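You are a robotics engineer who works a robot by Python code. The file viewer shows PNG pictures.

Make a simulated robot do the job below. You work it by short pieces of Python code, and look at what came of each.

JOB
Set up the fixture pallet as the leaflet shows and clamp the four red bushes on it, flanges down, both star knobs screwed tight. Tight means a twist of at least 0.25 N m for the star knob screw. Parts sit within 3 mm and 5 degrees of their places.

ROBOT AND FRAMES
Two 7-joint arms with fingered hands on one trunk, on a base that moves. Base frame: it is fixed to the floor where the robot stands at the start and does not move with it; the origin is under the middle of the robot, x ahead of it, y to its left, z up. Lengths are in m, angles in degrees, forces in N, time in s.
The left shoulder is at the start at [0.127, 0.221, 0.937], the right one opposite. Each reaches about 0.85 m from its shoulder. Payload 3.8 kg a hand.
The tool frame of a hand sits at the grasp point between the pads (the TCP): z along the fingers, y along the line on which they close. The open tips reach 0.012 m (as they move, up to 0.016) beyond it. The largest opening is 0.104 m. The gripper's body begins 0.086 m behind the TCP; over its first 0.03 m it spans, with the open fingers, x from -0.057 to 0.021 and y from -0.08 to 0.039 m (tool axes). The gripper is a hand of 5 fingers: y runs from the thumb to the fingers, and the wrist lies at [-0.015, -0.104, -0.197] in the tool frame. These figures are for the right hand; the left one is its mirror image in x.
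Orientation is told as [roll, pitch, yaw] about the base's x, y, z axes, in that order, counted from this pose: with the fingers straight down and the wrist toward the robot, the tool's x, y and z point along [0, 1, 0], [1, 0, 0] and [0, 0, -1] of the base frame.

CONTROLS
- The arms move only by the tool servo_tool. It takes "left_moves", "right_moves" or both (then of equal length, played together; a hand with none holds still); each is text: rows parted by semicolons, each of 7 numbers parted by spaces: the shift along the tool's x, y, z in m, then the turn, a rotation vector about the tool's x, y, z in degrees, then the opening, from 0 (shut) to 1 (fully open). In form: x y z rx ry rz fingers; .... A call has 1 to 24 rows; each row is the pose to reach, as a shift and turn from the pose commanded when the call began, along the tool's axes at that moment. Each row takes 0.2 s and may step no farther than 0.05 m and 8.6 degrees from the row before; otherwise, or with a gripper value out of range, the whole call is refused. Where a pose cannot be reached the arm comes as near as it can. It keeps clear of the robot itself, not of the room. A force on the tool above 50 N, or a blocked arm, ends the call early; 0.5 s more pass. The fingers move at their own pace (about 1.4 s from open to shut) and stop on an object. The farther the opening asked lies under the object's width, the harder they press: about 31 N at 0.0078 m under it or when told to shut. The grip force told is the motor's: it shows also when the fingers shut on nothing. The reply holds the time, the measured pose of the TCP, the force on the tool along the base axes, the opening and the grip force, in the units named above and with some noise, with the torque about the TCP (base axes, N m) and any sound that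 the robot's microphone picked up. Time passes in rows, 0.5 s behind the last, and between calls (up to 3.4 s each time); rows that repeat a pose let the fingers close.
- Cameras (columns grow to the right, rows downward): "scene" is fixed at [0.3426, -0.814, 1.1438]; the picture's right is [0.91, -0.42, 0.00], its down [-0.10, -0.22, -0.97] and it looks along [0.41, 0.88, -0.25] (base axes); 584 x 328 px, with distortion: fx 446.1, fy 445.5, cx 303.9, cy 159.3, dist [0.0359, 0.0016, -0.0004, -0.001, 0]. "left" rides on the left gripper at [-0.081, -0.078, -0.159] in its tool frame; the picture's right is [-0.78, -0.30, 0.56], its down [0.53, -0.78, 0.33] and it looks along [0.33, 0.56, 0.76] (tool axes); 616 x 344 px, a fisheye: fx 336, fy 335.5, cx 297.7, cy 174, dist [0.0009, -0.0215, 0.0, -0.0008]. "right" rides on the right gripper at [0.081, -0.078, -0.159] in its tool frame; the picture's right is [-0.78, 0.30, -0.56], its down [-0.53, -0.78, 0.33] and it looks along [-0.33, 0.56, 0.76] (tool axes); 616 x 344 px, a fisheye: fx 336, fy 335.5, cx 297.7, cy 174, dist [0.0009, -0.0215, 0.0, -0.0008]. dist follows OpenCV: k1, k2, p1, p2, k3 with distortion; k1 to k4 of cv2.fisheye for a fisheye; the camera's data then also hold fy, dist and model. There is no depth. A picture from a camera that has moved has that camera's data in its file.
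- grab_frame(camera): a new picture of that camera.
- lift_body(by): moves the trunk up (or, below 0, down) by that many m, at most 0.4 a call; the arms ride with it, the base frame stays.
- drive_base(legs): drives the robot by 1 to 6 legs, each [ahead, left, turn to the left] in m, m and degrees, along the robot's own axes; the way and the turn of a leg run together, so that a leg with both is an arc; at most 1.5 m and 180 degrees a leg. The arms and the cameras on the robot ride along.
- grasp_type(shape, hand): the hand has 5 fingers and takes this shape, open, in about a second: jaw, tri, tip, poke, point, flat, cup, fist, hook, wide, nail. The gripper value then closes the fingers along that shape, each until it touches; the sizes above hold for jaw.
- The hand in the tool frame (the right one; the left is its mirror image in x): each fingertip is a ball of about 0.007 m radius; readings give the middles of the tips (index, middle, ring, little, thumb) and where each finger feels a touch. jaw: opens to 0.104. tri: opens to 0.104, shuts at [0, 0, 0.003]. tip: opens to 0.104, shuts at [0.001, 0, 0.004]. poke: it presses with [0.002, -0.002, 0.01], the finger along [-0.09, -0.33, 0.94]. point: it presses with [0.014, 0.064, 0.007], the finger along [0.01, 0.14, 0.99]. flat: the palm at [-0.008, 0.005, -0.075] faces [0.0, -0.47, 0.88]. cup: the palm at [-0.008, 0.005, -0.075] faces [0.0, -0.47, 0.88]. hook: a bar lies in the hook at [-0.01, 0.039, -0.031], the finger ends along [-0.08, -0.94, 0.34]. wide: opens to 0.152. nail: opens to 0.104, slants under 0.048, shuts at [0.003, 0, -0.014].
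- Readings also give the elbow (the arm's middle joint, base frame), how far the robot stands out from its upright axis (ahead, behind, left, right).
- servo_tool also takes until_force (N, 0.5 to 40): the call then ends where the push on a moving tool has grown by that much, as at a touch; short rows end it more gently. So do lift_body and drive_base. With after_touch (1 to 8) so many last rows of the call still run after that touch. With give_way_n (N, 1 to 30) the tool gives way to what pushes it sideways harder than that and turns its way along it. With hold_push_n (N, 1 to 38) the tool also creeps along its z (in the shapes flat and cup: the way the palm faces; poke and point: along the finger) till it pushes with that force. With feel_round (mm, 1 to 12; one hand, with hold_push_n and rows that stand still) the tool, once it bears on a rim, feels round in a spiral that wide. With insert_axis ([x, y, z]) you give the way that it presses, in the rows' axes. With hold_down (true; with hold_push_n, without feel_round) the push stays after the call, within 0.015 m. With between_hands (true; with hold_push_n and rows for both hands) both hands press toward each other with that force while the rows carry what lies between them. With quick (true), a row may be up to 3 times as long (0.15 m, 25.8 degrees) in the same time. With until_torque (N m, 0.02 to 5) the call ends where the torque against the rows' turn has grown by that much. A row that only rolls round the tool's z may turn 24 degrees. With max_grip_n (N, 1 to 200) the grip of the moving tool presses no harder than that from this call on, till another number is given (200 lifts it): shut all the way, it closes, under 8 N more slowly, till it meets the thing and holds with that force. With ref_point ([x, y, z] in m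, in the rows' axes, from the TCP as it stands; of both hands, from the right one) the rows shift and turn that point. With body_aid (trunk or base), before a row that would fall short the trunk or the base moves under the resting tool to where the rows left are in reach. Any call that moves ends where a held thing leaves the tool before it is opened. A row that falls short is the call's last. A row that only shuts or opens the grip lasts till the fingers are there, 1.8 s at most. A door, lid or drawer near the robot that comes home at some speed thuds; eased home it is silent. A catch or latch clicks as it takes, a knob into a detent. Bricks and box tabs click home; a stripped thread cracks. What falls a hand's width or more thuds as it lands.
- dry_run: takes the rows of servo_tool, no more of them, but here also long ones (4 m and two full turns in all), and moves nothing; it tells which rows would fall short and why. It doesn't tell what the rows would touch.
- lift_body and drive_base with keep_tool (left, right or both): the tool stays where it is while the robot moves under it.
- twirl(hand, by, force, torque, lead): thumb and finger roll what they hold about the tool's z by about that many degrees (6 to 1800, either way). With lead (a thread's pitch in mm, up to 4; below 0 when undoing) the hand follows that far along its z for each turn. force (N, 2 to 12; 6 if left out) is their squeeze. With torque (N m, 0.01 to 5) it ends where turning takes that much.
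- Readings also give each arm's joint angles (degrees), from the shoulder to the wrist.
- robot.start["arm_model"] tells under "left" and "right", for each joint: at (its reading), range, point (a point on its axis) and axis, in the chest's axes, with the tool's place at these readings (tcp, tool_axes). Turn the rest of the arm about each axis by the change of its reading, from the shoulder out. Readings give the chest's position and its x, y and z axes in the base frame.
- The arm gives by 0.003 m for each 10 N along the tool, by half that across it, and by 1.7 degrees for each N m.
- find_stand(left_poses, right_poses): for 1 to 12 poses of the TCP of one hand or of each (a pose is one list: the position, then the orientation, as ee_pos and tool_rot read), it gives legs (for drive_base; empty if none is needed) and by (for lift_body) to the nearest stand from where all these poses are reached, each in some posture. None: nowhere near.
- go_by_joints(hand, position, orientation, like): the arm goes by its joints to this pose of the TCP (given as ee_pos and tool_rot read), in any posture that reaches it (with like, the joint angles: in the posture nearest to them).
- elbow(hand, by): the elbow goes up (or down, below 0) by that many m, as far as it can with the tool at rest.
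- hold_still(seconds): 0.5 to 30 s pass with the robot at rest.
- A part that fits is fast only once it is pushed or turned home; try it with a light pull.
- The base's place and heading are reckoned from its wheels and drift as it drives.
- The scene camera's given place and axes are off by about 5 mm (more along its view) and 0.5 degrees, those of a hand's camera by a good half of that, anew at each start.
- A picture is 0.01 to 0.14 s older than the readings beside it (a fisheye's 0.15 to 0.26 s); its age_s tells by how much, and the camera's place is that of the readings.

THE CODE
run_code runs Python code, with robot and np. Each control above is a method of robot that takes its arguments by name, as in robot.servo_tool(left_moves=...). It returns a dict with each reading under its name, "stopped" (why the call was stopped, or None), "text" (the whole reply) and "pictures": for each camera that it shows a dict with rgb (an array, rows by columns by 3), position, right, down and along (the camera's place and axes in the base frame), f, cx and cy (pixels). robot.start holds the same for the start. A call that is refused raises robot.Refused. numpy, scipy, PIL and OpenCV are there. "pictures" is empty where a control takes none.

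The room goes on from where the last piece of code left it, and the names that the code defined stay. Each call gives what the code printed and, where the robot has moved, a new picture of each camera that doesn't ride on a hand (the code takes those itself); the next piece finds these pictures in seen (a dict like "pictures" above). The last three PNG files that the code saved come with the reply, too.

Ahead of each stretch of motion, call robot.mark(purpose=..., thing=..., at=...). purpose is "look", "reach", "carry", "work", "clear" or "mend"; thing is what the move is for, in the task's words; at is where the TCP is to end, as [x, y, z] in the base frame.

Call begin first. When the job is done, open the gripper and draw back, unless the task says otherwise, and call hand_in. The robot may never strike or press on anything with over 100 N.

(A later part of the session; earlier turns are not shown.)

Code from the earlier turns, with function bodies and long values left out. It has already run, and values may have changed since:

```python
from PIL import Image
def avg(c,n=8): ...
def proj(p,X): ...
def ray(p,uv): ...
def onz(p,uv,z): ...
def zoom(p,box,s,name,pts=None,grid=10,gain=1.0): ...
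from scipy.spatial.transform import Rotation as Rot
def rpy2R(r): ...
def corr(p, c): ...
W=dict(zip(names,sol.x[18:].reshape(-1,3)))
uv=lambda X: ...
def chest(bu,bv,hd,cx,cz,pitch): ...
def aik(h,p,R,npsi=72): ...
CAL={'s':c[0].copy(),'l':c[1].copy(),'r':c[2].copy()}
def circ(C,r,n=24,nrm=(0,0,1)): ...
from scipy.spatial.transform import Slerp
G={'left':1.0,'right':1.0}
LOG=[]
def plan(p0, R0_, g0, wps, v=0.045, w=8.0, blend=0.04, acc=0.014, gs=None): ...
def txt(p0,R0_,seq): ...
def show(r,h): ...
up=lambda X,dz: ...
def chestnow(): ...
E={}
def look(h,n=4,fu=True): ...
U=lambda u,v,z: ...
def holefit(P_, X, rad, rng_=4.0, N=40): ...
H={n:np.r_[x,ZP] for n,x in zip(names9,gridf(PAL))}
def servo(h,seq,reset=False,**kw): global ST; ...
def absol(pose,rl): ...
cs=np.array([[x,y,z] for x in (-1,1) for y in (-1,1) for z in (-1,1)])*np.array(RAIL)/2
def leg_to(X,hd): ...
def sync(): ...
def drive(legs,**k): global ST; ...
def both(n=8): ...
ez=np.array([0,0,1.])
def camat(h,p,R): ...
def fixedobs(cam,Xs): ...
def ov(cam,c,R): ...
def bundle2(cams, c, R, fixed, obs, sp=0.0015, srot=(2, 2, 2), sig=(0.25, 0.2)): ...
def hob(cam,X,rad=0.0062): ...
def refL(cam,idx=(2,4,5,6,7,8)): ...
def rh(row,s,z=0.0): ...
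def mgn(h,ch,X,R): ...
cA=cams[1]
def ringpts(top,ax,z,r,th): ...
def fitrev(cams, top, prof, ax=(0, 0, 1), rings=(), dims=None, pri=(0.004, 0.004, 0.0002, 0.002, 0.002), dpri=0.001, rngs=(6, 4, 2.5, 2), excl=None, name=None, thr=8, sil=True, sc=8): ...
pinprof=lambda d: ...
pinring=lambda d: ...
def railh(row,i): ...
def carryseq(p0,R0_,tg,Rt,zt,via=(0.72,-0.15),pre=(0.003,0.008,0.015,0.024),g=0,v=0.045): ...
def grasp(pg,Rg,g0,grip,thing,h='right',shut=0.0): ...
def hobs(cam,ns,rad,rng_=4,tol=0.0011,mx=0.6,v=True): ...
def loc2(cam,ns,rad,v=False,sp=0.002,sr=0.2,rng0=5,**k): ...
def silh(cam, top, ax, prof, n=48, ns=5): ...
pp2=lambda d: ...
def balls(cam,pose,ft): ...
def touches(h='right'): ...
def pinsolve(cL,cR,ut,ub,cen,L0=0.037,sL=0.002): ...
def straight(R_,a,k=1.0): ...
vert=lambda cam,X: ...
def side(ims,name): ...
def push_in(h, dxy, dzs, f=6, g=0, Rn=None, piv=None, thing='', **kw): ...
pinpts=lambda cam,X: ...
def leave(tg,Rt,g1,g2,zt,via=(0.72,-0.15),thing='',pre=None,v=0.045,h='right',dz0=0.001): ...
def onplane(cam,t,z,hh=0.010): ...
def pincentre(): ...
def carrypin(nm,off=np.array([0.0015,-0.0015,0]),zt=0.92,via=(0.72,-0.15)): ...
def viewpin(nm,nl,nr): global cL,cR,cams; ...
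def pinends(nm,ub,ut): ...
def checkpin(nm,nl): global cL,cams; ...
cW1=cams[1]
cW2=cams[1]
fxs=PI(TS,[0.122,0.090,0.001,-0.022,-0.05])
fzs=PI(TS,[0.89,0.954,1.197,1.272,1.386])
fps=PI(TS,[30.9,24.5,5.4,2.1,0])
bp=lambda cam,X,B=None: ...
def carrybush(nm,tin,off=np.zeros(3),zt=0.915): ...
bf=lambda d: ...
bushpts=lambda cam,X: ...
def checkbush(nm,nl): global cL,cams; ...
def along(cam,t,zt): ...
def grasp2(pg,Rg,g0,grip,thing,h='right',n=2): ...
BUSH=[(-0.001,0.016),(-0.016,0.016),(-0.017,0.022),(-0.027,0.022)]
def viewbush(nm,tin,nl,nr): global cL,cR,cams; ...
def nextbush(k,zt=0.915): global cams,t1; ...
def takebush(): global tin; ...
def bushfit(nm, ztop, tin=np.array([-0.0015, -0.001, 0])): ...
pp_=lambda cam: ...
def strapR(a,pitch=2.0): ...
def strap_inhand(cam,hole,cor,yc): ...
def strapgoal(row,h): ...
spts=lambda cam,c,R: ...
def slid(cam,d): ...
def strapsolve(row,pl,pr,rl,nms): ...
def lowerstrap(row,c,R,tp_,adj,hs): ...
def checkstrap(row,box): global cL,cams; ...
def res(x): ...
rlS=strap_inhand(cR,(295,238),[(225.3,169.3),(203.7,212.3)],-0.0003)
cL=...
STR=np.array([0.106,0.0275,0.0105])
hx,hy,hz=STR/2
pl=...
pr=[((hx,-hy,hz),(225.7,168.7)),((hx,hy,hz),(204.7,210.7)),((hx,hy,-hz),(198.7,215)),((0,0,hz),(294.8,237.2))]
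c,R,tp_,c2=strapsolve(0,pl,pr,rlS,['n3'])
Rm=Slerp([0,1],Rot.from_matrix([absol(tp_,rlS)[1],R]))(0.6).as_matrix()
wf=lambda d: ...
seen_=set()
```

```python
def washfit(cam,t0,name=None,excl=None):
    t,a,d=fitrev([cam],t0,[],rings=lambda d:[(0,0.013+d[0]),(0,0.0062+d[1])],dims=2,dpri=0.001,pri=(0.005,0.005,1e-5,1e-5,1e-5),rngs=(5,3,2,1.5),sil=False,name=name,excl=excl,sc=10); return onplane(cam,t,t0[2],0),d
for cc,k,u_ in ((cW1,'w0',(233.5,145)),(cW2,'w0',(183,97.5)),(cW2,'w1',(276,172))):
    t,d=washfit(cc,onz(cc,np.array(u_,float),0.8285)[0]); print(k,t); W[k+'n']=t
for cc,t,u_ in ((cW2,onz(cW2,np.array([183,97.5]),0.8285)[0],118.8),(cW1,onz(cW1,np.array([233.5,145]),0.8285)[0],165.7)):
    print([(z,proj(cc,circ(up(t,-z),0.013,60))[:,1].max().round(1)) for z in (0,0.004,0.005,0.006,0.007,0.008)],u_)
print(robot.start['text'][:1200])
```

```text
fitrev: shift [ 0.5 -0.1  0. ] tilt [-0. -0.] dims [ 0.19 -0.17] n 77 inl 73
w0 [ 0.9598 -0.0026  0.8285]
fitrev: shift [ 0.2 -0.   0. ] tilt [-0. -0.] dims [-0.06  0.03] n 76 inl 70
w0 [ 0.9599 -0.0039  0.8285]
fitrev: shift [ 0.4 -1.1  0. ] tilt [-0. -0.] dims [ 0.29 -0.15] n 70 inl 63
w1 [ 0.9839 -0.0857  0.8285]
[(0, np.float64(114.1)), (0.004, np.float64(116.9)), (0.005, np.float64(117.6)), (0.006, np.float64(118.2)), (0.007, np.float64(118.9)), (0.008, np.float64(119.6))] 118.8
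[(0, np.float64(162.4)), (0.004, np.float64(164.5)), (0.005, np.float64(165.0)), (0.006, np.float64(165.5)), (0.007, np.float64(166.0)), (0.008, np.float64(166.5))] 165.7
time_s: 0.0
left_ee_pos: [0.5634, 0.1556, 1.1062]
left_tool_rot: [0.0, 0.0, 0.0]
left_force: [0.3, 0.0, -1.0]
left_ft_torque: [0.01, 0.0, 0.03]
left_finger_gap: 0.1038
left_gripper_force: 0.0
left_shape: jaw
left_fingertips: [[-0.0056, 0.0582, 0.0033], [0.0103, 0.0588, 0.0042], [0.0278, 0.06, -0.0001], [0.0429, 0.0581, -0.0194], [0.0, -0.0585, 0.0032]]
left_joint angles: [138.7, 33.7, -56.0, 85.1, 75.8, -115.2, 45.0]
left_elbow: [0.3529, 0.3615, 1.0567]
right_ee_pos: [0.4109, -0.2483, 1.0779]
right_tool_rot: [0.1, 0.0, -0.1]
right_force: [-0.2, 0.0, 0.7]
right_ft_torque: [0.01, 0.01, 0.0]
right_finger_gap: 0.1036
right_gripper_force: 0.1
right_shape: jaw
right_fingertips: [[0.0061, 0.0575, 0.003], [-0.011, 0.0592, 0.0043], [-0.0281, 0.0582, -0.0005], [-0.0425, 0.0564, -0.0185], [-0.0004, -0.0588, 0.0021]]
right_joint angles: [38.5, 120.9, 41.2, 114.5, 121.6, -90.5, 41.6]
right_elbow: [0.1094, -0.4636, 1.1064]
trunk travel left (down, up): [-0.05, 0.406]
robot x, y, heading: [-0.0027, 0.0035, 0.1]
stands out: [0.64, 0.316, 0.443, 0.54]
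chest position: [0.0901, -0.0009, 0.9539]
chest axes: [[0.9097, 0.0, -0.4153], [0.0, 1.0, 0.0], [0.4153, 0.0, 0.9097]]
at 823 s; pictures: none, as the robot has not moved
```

```python
Q=onz(cW2,np.array([[190,71.5],[212,88.5],[283,151.5]]),0.822); e=Q[2]-Q[0]; e/=np.linalg.norm(e); n_=np.cross(ez,e); print('edge normal',np.degrees(np.arctan2(n_[1],n_[0])),[(Q[0]-W[k])@n_ for k in ('w0n','w1n')])
for s_ in (0.22,0.24,0.26):
    ch=chest(0.141,-0.12,22.1,float(fxs(s_)),float(fzs(s_)),float(fps(s_)))
    for y_ in (15,30,45,60): print(s_,y_,{k:int(mgn('right',ch,X,rpy2R([0,0,y_]))[0]) for k,X in (('w0',up(W['w0n'],-0.005)),('w1',up(W['w1n'],-0.005)),('n2',up(H['n2'],0.06)),('f2',up(H['f2'],0.05)))},'left',int(max(aik('left',ch[1].T@(E['left'][0]-ch[0]),ch[1].T@E['left'][1])[2])))
ch=chestnow(); print([int(mgn('right',ch,np.r_[W['w0n'][:2],z],rpy2R([0,0,40]))[0]) for z in (0.95,0.98,1.01,1.04)])
```

```text
edge normal 14.513969351167763 [np.float64(0.02630176610504945), np.float64(0.023508284298044965)]
0.22 15 {'w0': 34, 'w1': 34, 'n2': 7, 'f2': 19} left 32
0.22 30 {'w0': 29, 'w1': 25, 'n2': 18, 'f2': 30} left 32
0.22 45 {'w0': -99, 'w1': -99, 'n2': 19, 'f2': 37} left 32
0.22 60 {'w0': -99, 'w1': -99, 'n2': 19, 'f2': 38} left 32
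0.24 15 {'w0': 21, 'w1': 21, 'n2': 13, 'f2': 26} left 35
0.24 30 {'w0': -99, 'w1': -99, 'n2': 20, 'f2': 33} left 35
0.24 45 {'w0': -99, 'w1': -99, 'n2': 21, 'f2': 39} left 35
0.24 60 {'w0': -99, 'w1': -99, 'n2': 20, 'f2': 40} left 35
0.26 15 {'w0': -99, 'w1': -99, 'n2': 15, 'f2': 28} left 38
0.26 30 {'w0': -99, 'w1': -99, 'n2': 25, 'f2': 39} left 38
0.26 45 {'w0': -99, 'w1': -99, 'n2': 23, 'f2': 41} left 38
0.26 60 {'w0': -99, 'w1': -99, 'n2': 23, 'f2': 42} left 38
[-99, -99, -99, -99]
at 823 s; pictures: none, as the robot has not moved
```

```python
def mgnL(ch,X,R):
    cp,cR_=ch; o=aik('left',cR_.T@(np.array(X)-cp),cR_.T@R,48)
    if o is None: return -99
    Q,El,mg,w=o; ok=(Q[:,5]<0)&(Q[:,1]>-30)&(np.abs(Q[:,2]+40)<70)&(np.abs(Q[:,0]-30)<70)
    return np.where(ok,np.minimum(mg,np.abs(Q[:,5])-5),-50).max()
KN=[U(0.604,0.41,0.90),U(0.604,0.465,0.90)]
for u_,v_,hd,s_ in [(0.141,-0.12,36,0.372),(0.16,-0.12,36,0.372),(0.16,-0.12,42,0.372),(0.18,-0.12,36,0.372),(0.18,-0.12,42,0.372),(0.16,-0.12,36,0.32),(0.16,-0.12,36,0.30),(0.141,-0.12,36,0.30),(0.18,-0.14,40,0.34)]:
    ch=chest(u_,v_,hd,float(fxs(s_)),float(fzs(s_)),float(fps(s_)))
    print((u_,v_,hd,s_))
    for y_ in (15,30,45): print('   R',y_,{k:int(mgn('right',ch,X,rpy2R([0,0,y_]))[0]) for k,X in (('w0',up(W['w0n'],-0.015)),('w1',up(W['w1n'],-0.015)),('n2',up(H['n2'],0.06)),('f2',up(H['f2'],0.05)))},end='')
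    print()
    for y_ in (-15,10,35): print('   L',y_,[int(mgnL(ch,X,rpy2R([0,0,y_]))) for X in (KN[1],up(KN[0],0.1),up(H['n2'],0.06),up(H['n2'],0.15),up(H['f2'],0.06))],end='')
    print('  view',int(mgnL(ch,*E['left'])))
```

```text
(0.141, -0.12, 36, 0.372)
   R 15 {'w0': -99, 'w1': -99, 'n2': 24, 'f2': 38}   R 30 {'w0': -99, 'w1': -99, 'n2': 30, 'f2': 46}   R 45 {'w0': -99, 'w1': -99, 'n2': 28, 'f2': 46}
   L -15 [-99, 41, 36, 28, 42]   L 10 [24, 53, 33, 25, 41]   L 35 [47, 54, 36, 28, 35]  view 49
(0.16, -0.12, 36, 0.372)
   R 15 {'w0': -99, 'w1': -99, 'n2': 22, 'f2': 35}   R 30 {'w0': -99, 'w1': -99, 'n2': 28, 'f2': 43}   R 45 {'w0': -99, 'w1': -99, 'n2': 25, 'f2': 42}
   L -15 [-99, 49, 32, 24, 44]   L 10 [36, 53, 29, 21, 44]   L 35 [51, 53, 32, 24, 37]  view 50
(0.16, -0.12, 42, 0.372)
   R 15 {'w0': 16, 'w1': -99, 'n2': 22, 'f2': 34}   R 30 {'w0': -99, 'w1': -99, 'n2': 24, 'f2': 39}   R 45 {'w0': -99, 'w1': -99, 'n2': 21, 'f2': 37}
   L -15 [-99, 36, 37, 29, 38]   L 10 [-99, 54, 34, 26, 36]   L 35 [44, 54, 36, 28, 30]  view 50
(0.18, -0.12, 36, 0.372)
   R 15 {'w0': -99, 'w1': -99, 'n2': 20, 'f2': 33}   R 30 {'w0': -99, 'w1': -99, 'n2': 26, 'f2': 40}   R 45 {'w0': -99, 'w1': -99, 'n2': 23, 'f2': 39}
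   L -15 [-99, 53, 28, 20, 47]   L 10 [45, 54, 26, 17, 46]   L 35 [53, 53, 28, 20, 39]  view 50
(0.18, -0.12, 42, 0.372)
   R 15 {'w0': 37, 'w1': 35, 'n2': 22, 'f2': 32}   R 30 {'w0': 32, 'w1': 26, 'n2': 22, 'f2': 36}   R 45 {'w0': 15, 'w1': -99, 'n2': 19, 'f2': 34}
   L -15 [-99, 46, 33, 24, 41]   L 10 [31, 54, 29, 21, 39]   L 35 [49, 53, 32, 24, 33]  view 50
(0.16, -0.12, 36, 0.32)
   R 15 {'w0': 35, 'w1': 34, 'n2': 20, 'f2': 34}   R 30 {'w0': 30, 'w1': 24, 'n2': 20, 'f2': 35}   R 45 {'w0': -99, 'w1': -99, 'n2': 18, 'f2': 34}
   L -15 [21, 50, 24, 19, 48]   L 10 [53, 54, 22, 16, 45]   L 35 [54, 54, 24, 19, 38]  view 52
(0.16, -0.12, 36, 0.3)
   R 15 {'w0': 44, 'w1': 43, 'n2': 19, 'f2': 28}   R 30 {'w0': 41, 'w1': 36, 'n2': 17, 'f2': 32}   R 45 {'w0': 30, 'w1': 18, 'n2': 15, 'f2': 31}
   L -15 [32, 48, 22, 17, 46]   L 10 [53, 52, 19, 15, 42]   L 35 [54, 52, 22, 18, 39]  view 52
(0.141, -0.12, 36, 0.3)
   R 15 {'w0': 31, 'w1': 29, 'n2': 17, 'f2': 30}   R 30 {'w0': 25, 'w1': 15, 'n2': 20, 'f2': 36}   R 45 {'w0': -99, 'w1': -99, 'n2': 17, 'f2': 34}
   L -15 [14, 48, 26, 21, 47]   L 10 [52, 53, 23, 19, 45]   L 35 [54, 53, 26, 21, 37]  view 52
(0.18, -0.14, 40, 0.34)
   R 15 {'w0': 44, 'w1': 43, 'n2': 16, 'f2': 28}   R 30 {'w0': 43, 'w1': 41, 'n2': 22, 'f2': 35}   R 45 {'w0': 35, 'w1': 29, 'n2': 19, 'f2': 33}
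   L -15 [-99, 49, 26, 19, 48]   L 10 [39, 53, 22, 16, 45]   L 35 [53, 54, 24, 18, 39]  view 49
at 823 s; pictures: none, as the robot has not moved
```

```python
p_,R_=E['right']; tg=up(p_,0.055)
robot.mark(purpose="clear",thing="black strap",at=[float(x) for x in tg])
pre=[(p_,R_,0.42),(p_,R_,0.42),(up(p_,0.002),R_,0.42)]
r=servo('right',pre+plan(*pre[-1],[(tg,rpy2R([0,0,24]),0.45)],v=0.03),reset=True)
robot.mark(purpose="reach",thing="washer",at=[float(x) for x in up(W['w0n'],0.02)])
r=robot.grasp_type(shape='nail',hand='right'); ST=r; G['right']=1.0; print(r['right_fingertips'],r['right_finger_gap'],r['stopped'])
cams=both(8); Image.fromarray(np.hstack([c_['rgb'] for c_ in cams]).astype(np.uint8)).resize((1848,516)).save('b.png')
print(leg_to(U(0.16,-0.12,0),36))
```

```text
t 825.7 right [0.5078 0.1376 0.9475] [-0.2, 0.5, 23.8] F [0.1, -0.6, -0.4] T [0.01, 0.03, 0.02] gap 0.0465 grip 0.0 q [28.2, 7.8, -60.1, 106.9, -3.9, -94.7, 58.3] stopped: None
    right joints allow a turn about the tool's z of: [40.0, -230.0]
    meas-aim mm [-0.8 -1.1 -0.6] deg [-0.39  0.38 -0.2 ] meas-chain [-0.8 -1.1 -0.6]
[[0.0036, 0.0583, 0.0028], [-0.0099, -0.0036, -0.0426], [-0.0253, -0.0072, -0.0568], [-0.0353, -0.0089, -0.0628], [-0.0005, -0.0595, 0.0007]] 0.0908 None
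[0.018418785708440757, -0.004061512194578273, 13.899999999999999]
at 835 s; pictures: scene, b.png
```

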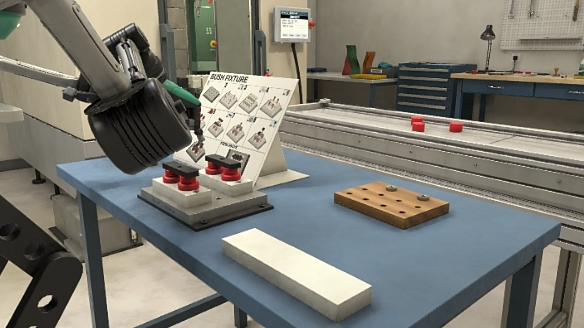

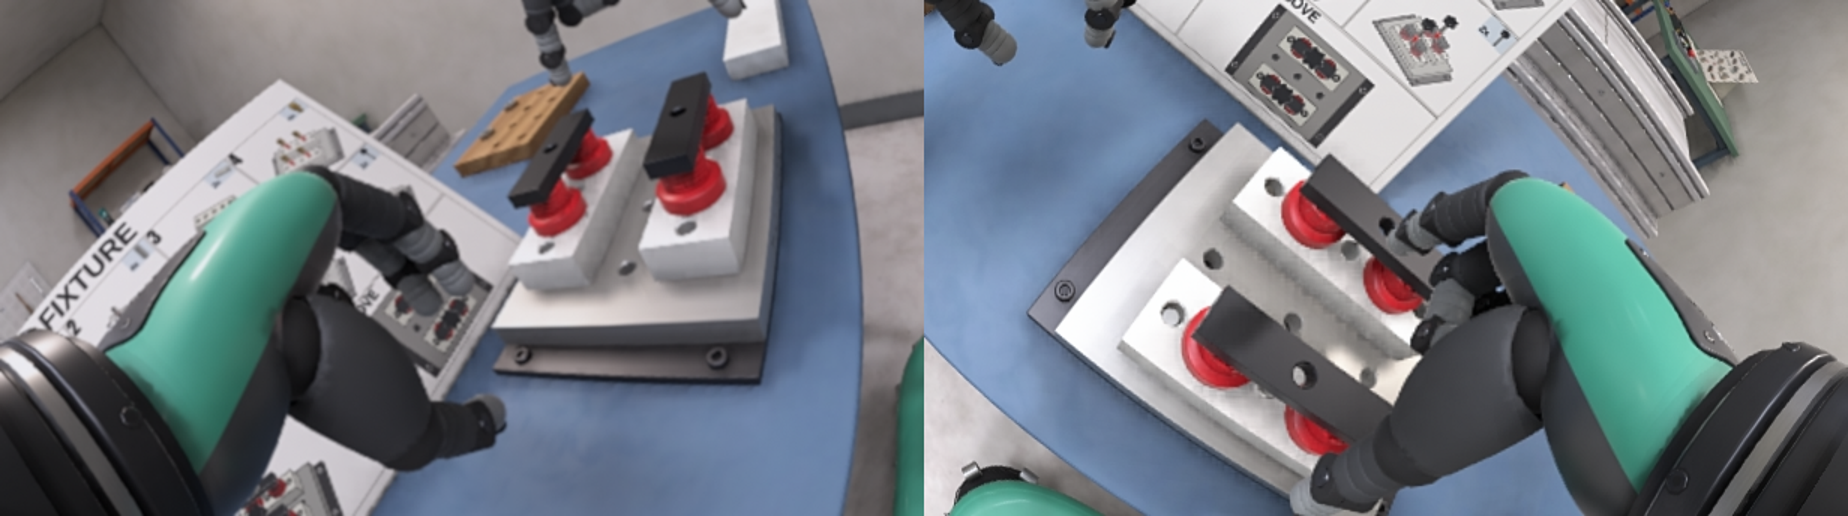

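```python
cL,_=loc2(cams[0],['f4','n4','h12'],0.0057); cR,_=loc2(cams[1],['f4','h12','n4','h11','h10'],0.0064,v=True); cStr=(cL,cR)
r=drive([leg_to(U(0.16,-0.12,0),36)],keep_tool='both'); show(r,'right'); show(r,'left')
if not r['stopped']:
    r=robot.lift_body(by=-0.07,keep_tool='both'); ST=r; sync(); show(r,'right'); show(r,'left'); print(r['trunk travel left (down, up)'])
cams=both(8); cL,_=loc2(cams[0],['f4','n4','h12'],0.0057,rng0=6,sp=0.004); cR,_=loc2(cams[1],['f4','h12','n4','h11','h10'],0.0064,v=True,rng0=7,sp=0.004)
Image.fromarray(np.hstack([c_['rgb'] for c_ in cams]).astype(np.uint8)).resize((1848,516)).save('b.png')
```

```text
pnp: tool shift mm [-0.2  1.6 -1.4] rms px 0.22
pnp: tool shift mm [-0.1  1.5 -1.5] rms px 0.22
pnp: tool shift mm [0.2 0.2 0.5] rms px 0.44
   f4 [ 0.4 -0.7] 6.3 0.19 40 
   h12 [ 0.1 -0.1] 6.4 0.3 40 
   n4 [-0.4  0.1] 6.5 0.17 40 
   h11 [0.4 0.6] 6.1 0.18 35 
   h10 [1.2 0.6] 6.8 0.23 33 x
pnp: tool shift mm [0.2 0.2 0.4] rms px 0.43
t 839.9 [0.1878, -0.0631, 35.5] [ 0.1607 -0.1158  0.    ] None F [-0.1, -0.4, -1.0] [-0.1, -0.3, 0.1] out [0.542, 0.378, 0.495, 0.358]
t 839.9 right [0.5091 0.1392 0.9481] [-0.1, 0.3, 23.8] F [-0.1, -0.3, 0.1] T [-0.01, 0.01, 0.02] gap 0.0972 grip 0.0 q [21.6, 18.3, -54.8, 118.7, -6.8, -100.9, 65.6] stopped: None
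t 839.9 left [0.4874 0.3417 0.9218] [-4.2, -29.7, -35.4] F [-0.1, -0.4, -1.0] T [-0.01, -0.01, 0.01] gap 0.0419 grip 0.0 q [31.5, 46.9, -45.1, 77.0, 125.9, -54.4, -85.4] stopped: None
t 842.0 right [0.5093 0.1375 0.9493] [-0.1, 0.2, 23.8] F [-0.1, 0.2, 0.1] T [0.01, -0.02, 0.01] gap 0.0972 grip 0.0 q [28.4, 14.5, -51.9, 126.3, -5.0, -113.7, 61.1] stopped: None
t 842.0 left [0.4873 0.3418 0.923 ] [-4.1, -29.8, -35.6] F [0.3, 0.5, -0.1] T [0.0, 0.03, 0.01] gap 0.0419 grip 0.0 q [35.2, 55.4, -43.2, 90.8, 125.7, -52.4, -74.6] stopped: None
[-0.303, 0.153]
pnp: tool shift mm [-0.3  2.4 -0.5] rms px 0.34
pnp: tool shift mm [-0.5  2.6 -0.3] rms px 0.31
pnp: tool shift mm [-0.   2.6  0.2] rms px 0.47
   f4 [ 0.3 -0.6] 6.2 0.27 40 
   h12 [0.3 0. ] 6.6 0.27 40 
   n4 [-0.4  0. ] 6.6 0.25 40 
   h11 [0.5 0.9] 6.0 0.21 36 
   h10 [1.2 0.2] 6.7 0.36 33 x
pnp: tool shift mm [-0.2  2.6  0.4] rms px 0.48
at 851 s; pictures: scene, b.png
```

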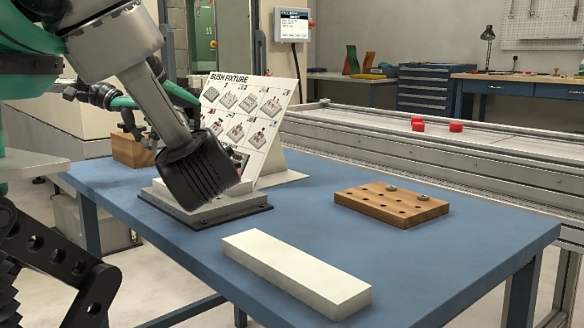

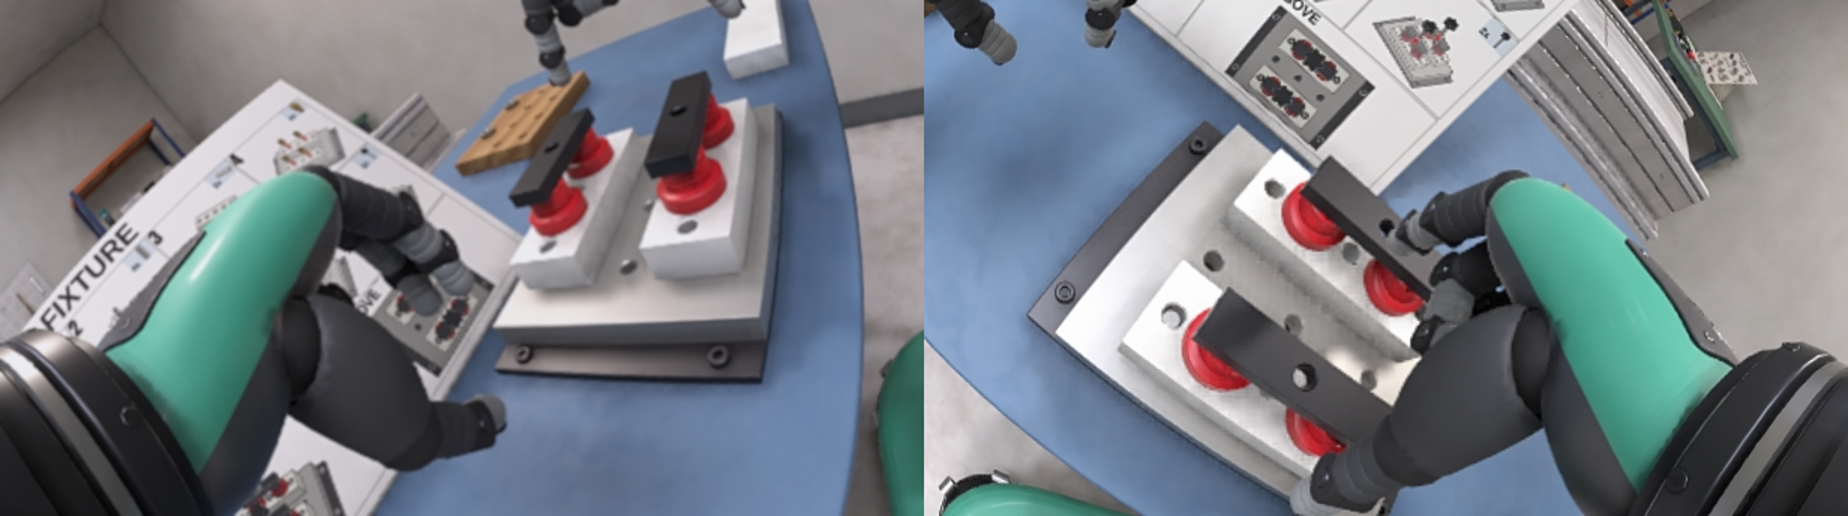

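```python
Rw=rpy2R([0,0,28]); tg=np.r_[W['w0n'][:2]+np.array([0,-0.002]),0.848]
sq=plan(*E['right'],1.0,[(U(0.70,-0.15,0.94),Rw,0.6),(up(tg,0.035),Rw,0.34),(tg,Rw,0.34)],v=0.045,blend=0.04)
d=robot.dry_run(right_moves=txt(*E['right'],sq))['text']; print(len(sq),d)
if 'every row' in d:
    robot.mark(purpose="reach",thing="washer",at=[float(x) for x in tg]); r=servo('right',sq,reset=True); print(ST['right_fingertips'])
    cams=both(8); cR=cams[1]; ft=np.array(ST['right_fingertips'])[[0,4]]
    t,d=washfit(cR,W['w0n']); print(t,(cR['tool'][1].T@(t-cR['tool'][0])*1000).round(1))
    zoom(cR,(200,150,380,320),5.5,'z1.png',grid=10,pts=np.vstack([balls(cR,cR['tool'],ft),proj(cR,circ(t,0.013,20))]))
    sc_=corr(avg('scene',8),CAL['s']); zoom(sc_,(360,150,430,205),14,'z0.png',grid=10,gain=1.3,pts=np.vstack([balls(sc_,cR['tool'],ft),proj(sc_,circ(t,0.013,16))]))
```

```text
14 every row is in reach
right fingertips at the last pose, as now bent (base frame): [[1.01, 0.021, 0.844], [0.959, -0.016, 0.893], [0.964, -0.031, 0.902], [0.969, -0.042, 0.908], [0.907, -0.034, 0.844]]
t 856.6 right [ 0.959  -0.0046  0.846 ] [0.3, 0.0, 27.8] F [0.7, -0.3, 0.3] T [0.05, 0.0, 0.0] gap 0.0343 grip 0.0 q [49.5, 29.8, -21.9, 48.5, 34.2, -53.1, 3.6] stopped: None
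    right joints allow a turn about the tool's z of: [60.0, -30.0]
    meas-aim mm [-0.9  1.3 -2. ] deg [ 0.27  0.14 -0.2 ] meas-chain [-0.9  1.3 -2. ]
[[0.0018, 0.024, -0.014], [-0.0092, -0.0041, -0.0465], [-0.025, -0.0069, -0.0552], [-0.0353, -0.0089, -0.0628], [0.0008, -0.0253, -0.0149]]
fitrev: shift [-0.9  0.1 -0. ] tilt [-0.  0.] dims [-0.21 -0.82] n 78 inl 53
[ 0.959  -0.0038  0.8285] [ 1.3 -0.2 17.9]
at 857 s; pictures: scene, z1.png, z0.png
```

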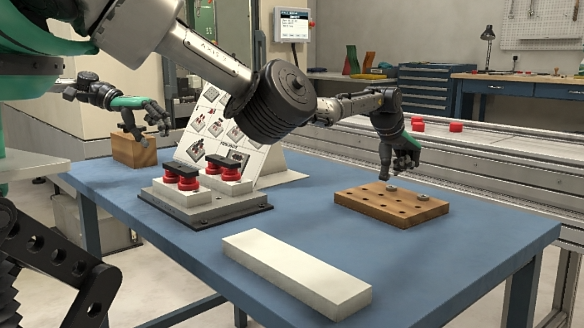

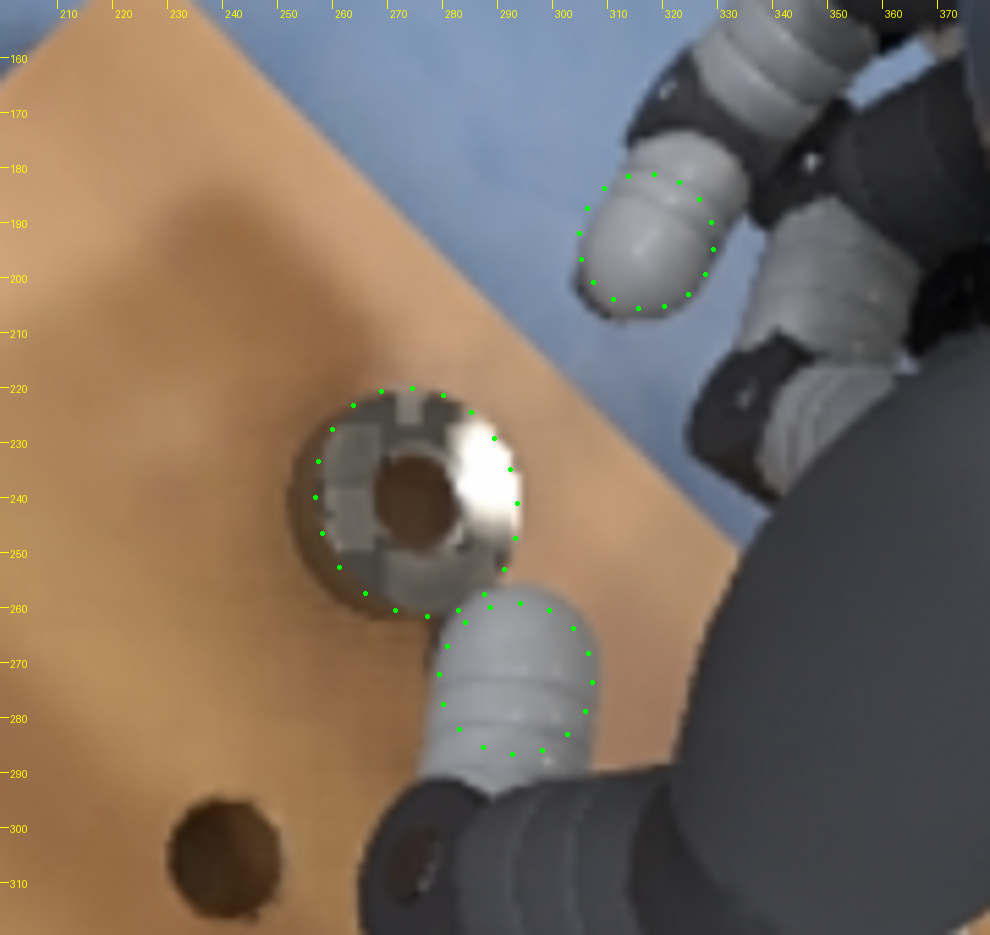

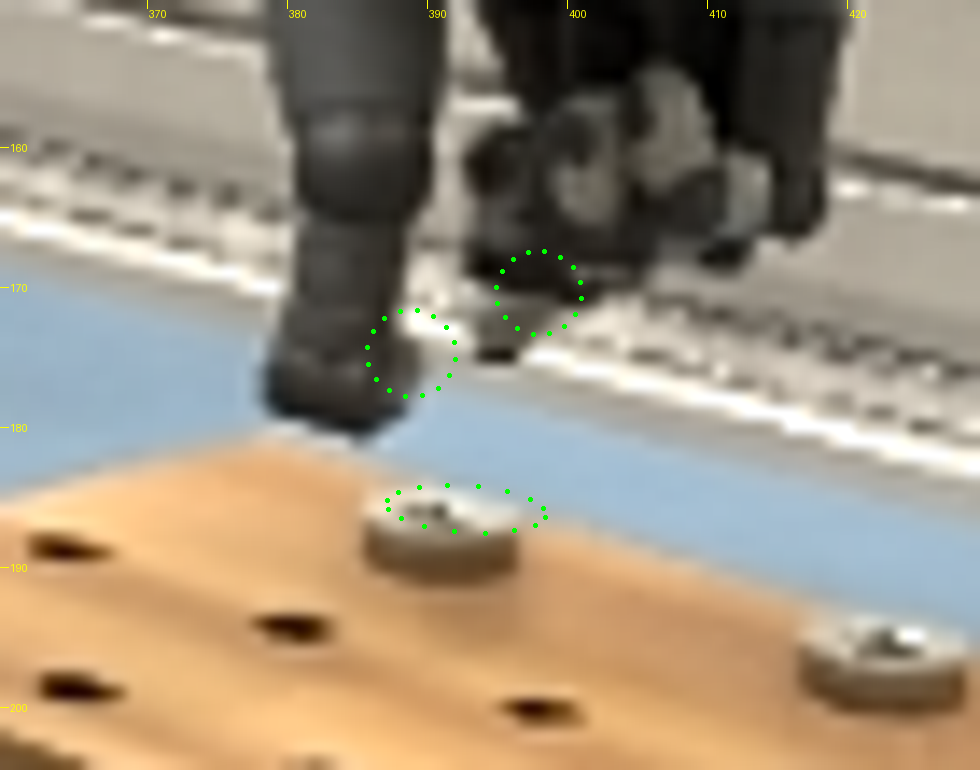

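```python
p_,R_=E['right']; b=p_+R_[:,0]*0.0005
robot.mark(purpose="reach",thing="washer",at=[float(x) for x in np.r_[b[:2],0.8165]])
r=servo('right',[(np.r_[b[:2],z],Rw,0.34) for z in (0.840,0.832,0.826,0.822,0.819,0.816,0.8135)],reset=True,until_force=3); print(ST['right_fingertips'])
cR=look('right',6); zoom(cR,(230,150,380,320),5.5,'z1.png',grid=10)
sc_=corr(avg('scene',8),CAL['s']); zoom(sc_,(360,155,430,210),14,'z0.png',grid=10,gain=1.3)
```

```text
t 859.0 right [ 0.96   -0.0049  0.8181] [0.0, 0.0, 28.3] F [0.4, 0.8, 1.4] T [0.05, -0.01, -0.04] gap 0.0352 grip 0.0 q [50.0, 27.7, -22.2, 42.2, 34.4, -48.2, 0.8] stopped: stopped in row 7 (right hand): the force on the tool changed by as much as was asked; the commanded pose now lies on the row's line, as far along as the tool got
    right_touch: [[0.0049, 0.0214, -0.0063], -, -, -, -]
    right joints allow a turn about the tool's z of: [50.0, -20.0]
    stopped in row 7 (right hand): the force on the tool changed by as much as was asked; the commanded pose now lies on the row's line, as far along as the tool got
    meas-aim mm [ 0.5 -0.4  4.6] deg [0.  0.  0.3] meas-chain None
[[0.0015, 0.0251, -0.0139], [-0.0092, -0.0041, -0.0465], [-0.025, -0.0069, -0.0552], [-0.0374, -0.0084, -0.0622], [0.0024, -0.025, -0.0146]]
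at 859 s; pictures: scene, z1.png, z0.png
```

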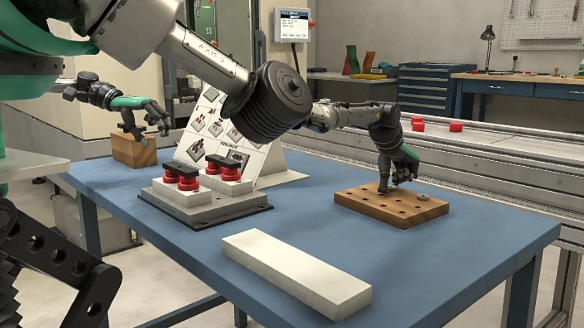

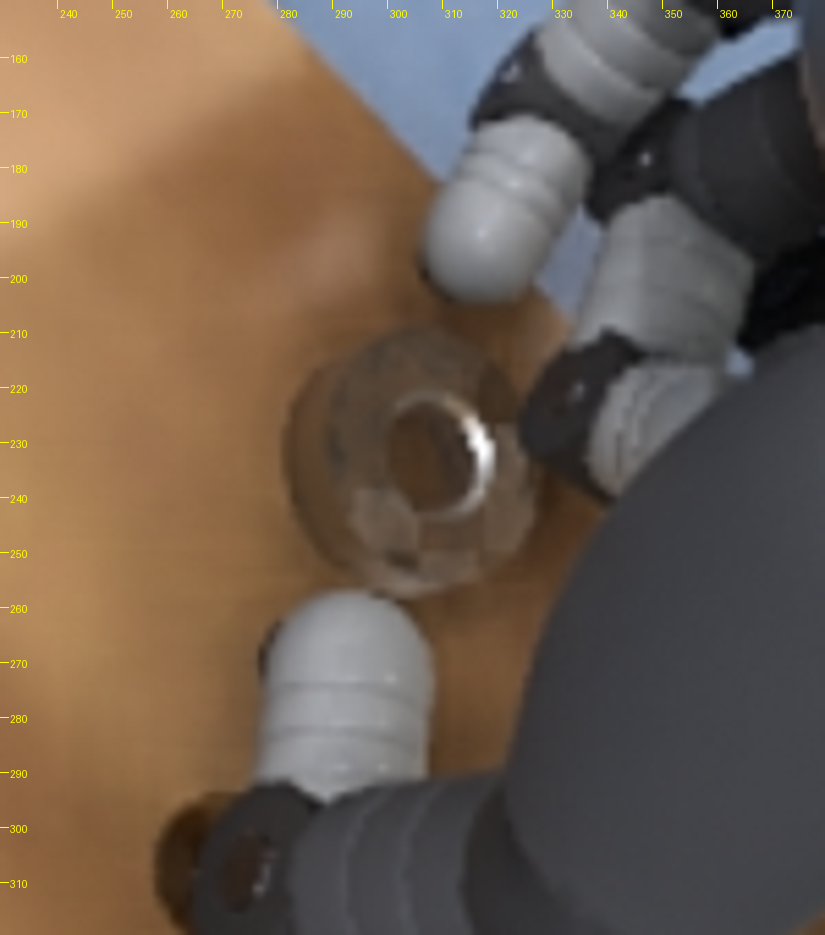

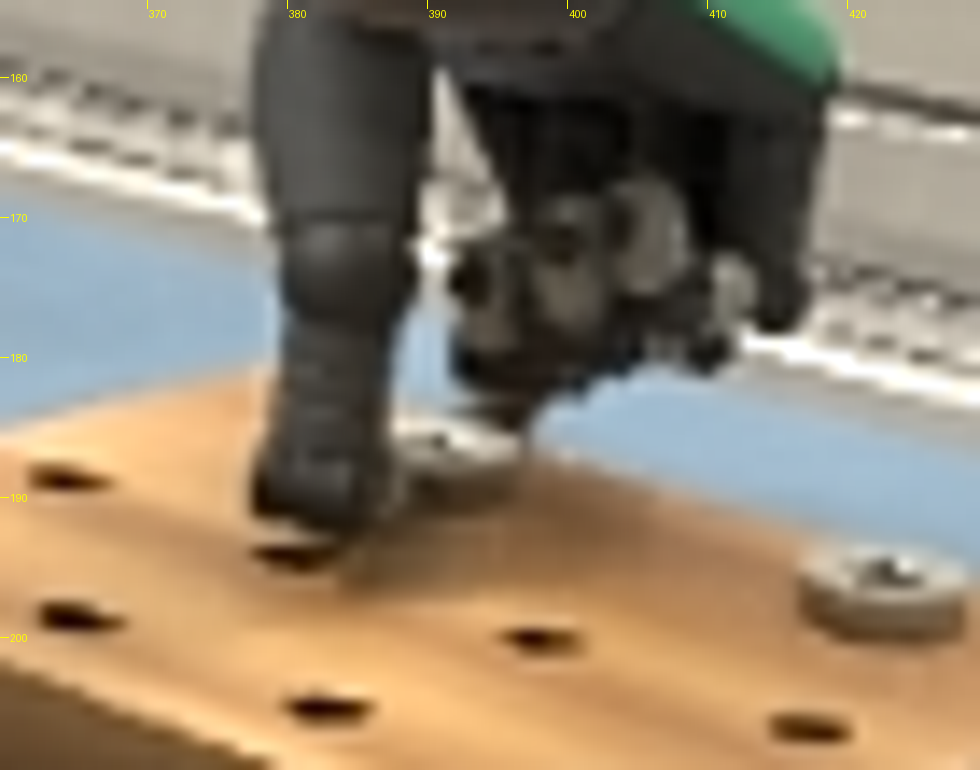

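```python
def px2tool(cam,u_,z):
    p_,R_=cam['tool']; v_=R_.T@ray(cam,np.array(u_,float))[0]; C=R_.T@(cam['position']-p_); return C+v_*(z-C[2])/v_[2]
wc=px2tool(cR,(308.7,232),-0.0128); print((wc*1000).round(1))
p_,R_=E['right']
if abs(wc[0]-0.002)<0.0025:
    robot.mark(purpose="reach",thing="washer",at=[float(x) for x in p_])
    r=servo('right',[(p_,R_,0.0)]*3,reset=True,hold_push_n=3,max_grip_n=5); print(ST['right_fingertips'])
    cR=look('right',6); zoom(cR,(230,150,380,320),5.5,'z1.png',grid=10)
    sc_=corr(avg('scene',8),CAL['s']); zoom(sc_,(360,155,430,210),14,'z0.png',grid=10,gain=1.3)
```

```text
[ -1.4   0.5 -12.8]
at 859 s; pictures: none, as the robot has not moved
```

```python
p_,R_=E['right']; q_=p_+R_@np.array([-0.0033,0.0005,0])
robot.mark(purpose="reach",thing="washer",at=[float(x) for x in q_])
r=servo('right',[(up((p_+q_)/2,0.001),R_,0.34),(up(q_,0.0005),R_,0.34)],reset=True)
cR=look('right',6); zoom(cR,(230,150,380,320),5.5,'z1.png',grid=10); print(ST['right_fingertips'])
```

```text
t 860.1 right [ 0.96   -0.0071  0.819 ] [0.0, 0.0, 28.3] F [-0.2, 0.4, 2.4] T [0.06, -0.03, 0.03] gap 0.0349 grip 0.1 q [49.9, 27.9, -22.0, 42.3, 34.7, -48.2, 0.4] stopped: None
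    right_touch: [[0.0051, 0.0213, -0.006], -, -, -, -]
    right joints allow a turn about the tool's z of: [50.0, -20.0]
    meas-aim mm [-1.7  0.5  0.7] deg [-0.02  0.03 -0.02] meas-chain [-1.7  0.5  0.7]
[[0.0015, 0.0251, -0.0139], [-0.0092, -0.0041, -0.0465], [-0.025, -0.0069, -0.0552], [-0.0374, -0.0084, -0.0622], [0.0024, -0.025, -0.0146]]
at 860 s; pictures: scene, z1.png
```

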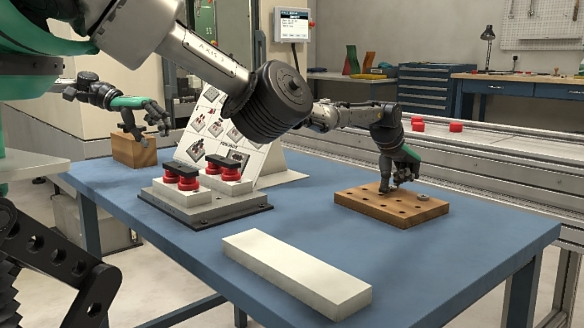

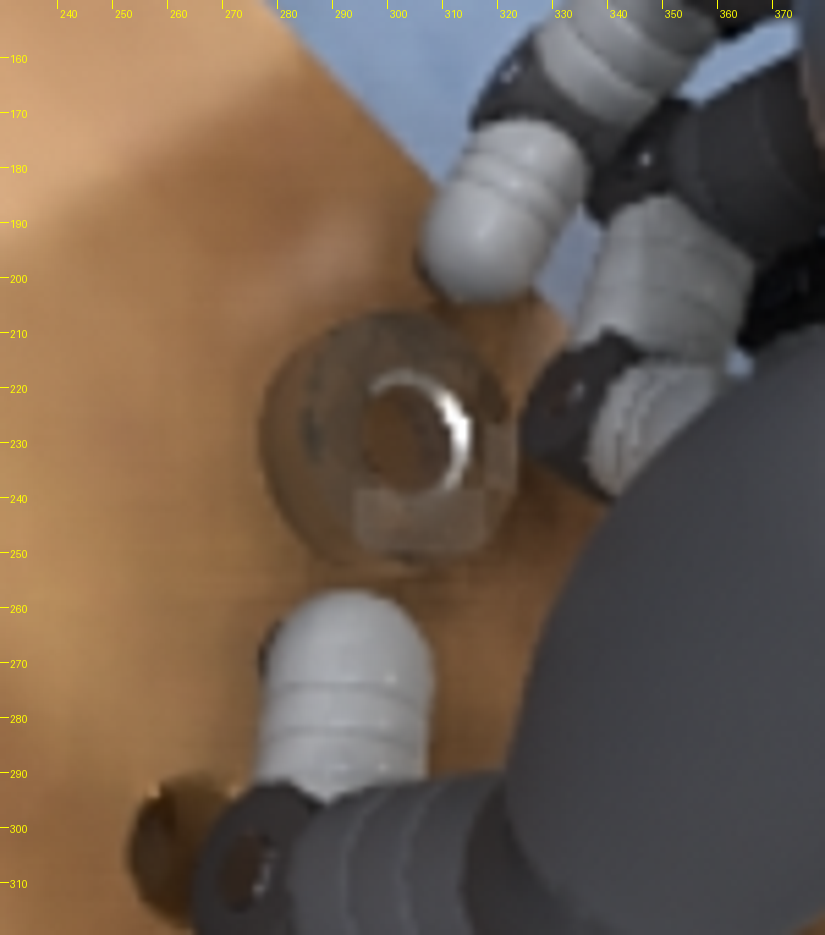

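```python
print((px2tool(cR,(304,228.3),-0.0128)*1000).round(1)); p_,R_=E['right']
r=servo('right',[(p_,R_,0.0)]*3,reset=True,hold_push_n=3,max_grip_n=5); print(ST['right_fingertips'])
cR=look('right',6); zoom(cR,(230,150,380,320),5.5,'z1.png',grid=10)
sc_=corr(avg('scene',8),CAL['s']); zoom(sc_,(360,155,430,210),14,'z0.png',grid=10,gain=1.3)
```

```text
[  2.1   1.  -12.8]
t 861.8 right [ 0.9598 -0.0085  0.8168] [0.0, 0.0, 28.3] F [1.7, -1.0, 2.5] T [0.02, -0.02, -0.03] gap 0.0209 grip 5.1 q [50.1, 27.8, -22.0, 41.8, 34.8, -48.0, 0.2] stopped: None
    right_mean force: [0.59, -0.29, 2.62]
    right_touch: [[0.0044, 0.0137, -0.0111], -, -, -, [0.0025, -0.0144, -0.0137]]
    right joints allow a turn about the tool's z of: [50.0, -20.0]
    meas-aim mm [ 0.  -1.1 -1.6] deg [-0.02  0.04 -0.04] meas-chain None
[[0.0025, 0.017, -0.0144], [-0.0091, -0.004, -0.0538], [-0.025, -0.0073, -0.0618], [-0.0364, -0.0067, -0.0677], [0.002, -0.0187, -0.0152]]
at 862 s; pictures: scene, z1.png, z0.png
```

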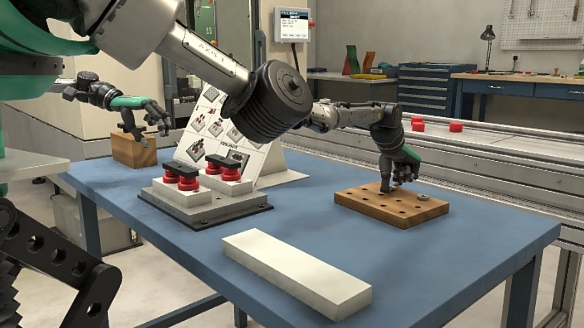

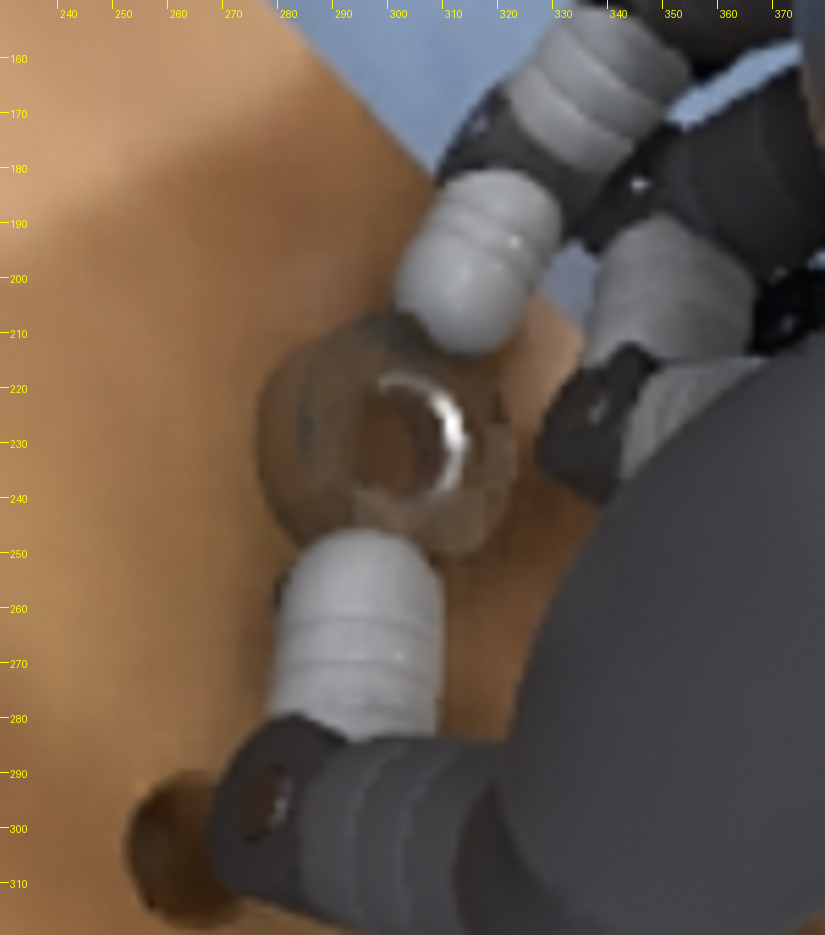

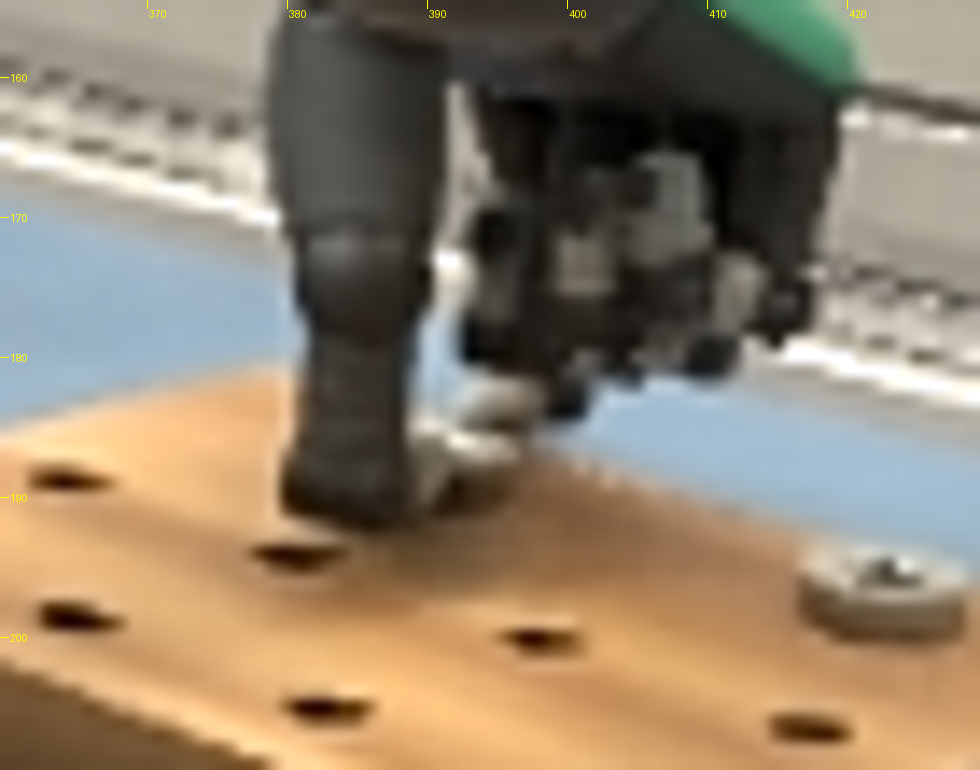

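```python
p_,R_=E['right']
robot.mark(purpose="carry",thing="washer",at=[float(x) for x in up(H['f2'],0.045)])
r=servo('right',[(up(p_,z),R_,0.0) for z in (0.004,0.010,0.018)],reset=True); print(ST['right_fingertips'])
cR=look('right',6); zoom(cR,(230,150,380,320),5.5,'z1.png',grid=10)
sc_=corr(avg('scene',8),CAL['s']); zoom(sc_,(360,150,430,205),14,'z0.png',grid=10,gain=1.3)
```

```text
t 862.8 right [ 0.96   -0.0074  0.8333] [-0.1, 0.1, 28.3] F [0.0, 0.5, -0.1] T [0.02, -0.05, -0.05] gap 0.0202 grip 5.3 q [49.4, 29.1, -21.8, 46.1, 34.3, -51.1, 1.9] stopped: None
    right_touch: [[0.0028, 0.0123, -0.0128], -, -, -, [0.0032, -0.0132, -0.0131]]
    right joints allow a turn about the tool's z of: [60.0, -20.0]
    meas-aim mm [-0.6  0.1 -1.4] deg [-0.15  0.09 -0.01] meas-chain [-0.6  0.1 -1.4]
[[0.0038, 0.0171, -0.0132], [-0.0087, -0.003, -0.0578], [-0.0249, -0.0067, -0.0638], [-0.0371, -0.0058, -0.0702], [0.002, -0.0187, -0.0152]]
at 863 s; pictures: scene, z1.png, z0.png
```

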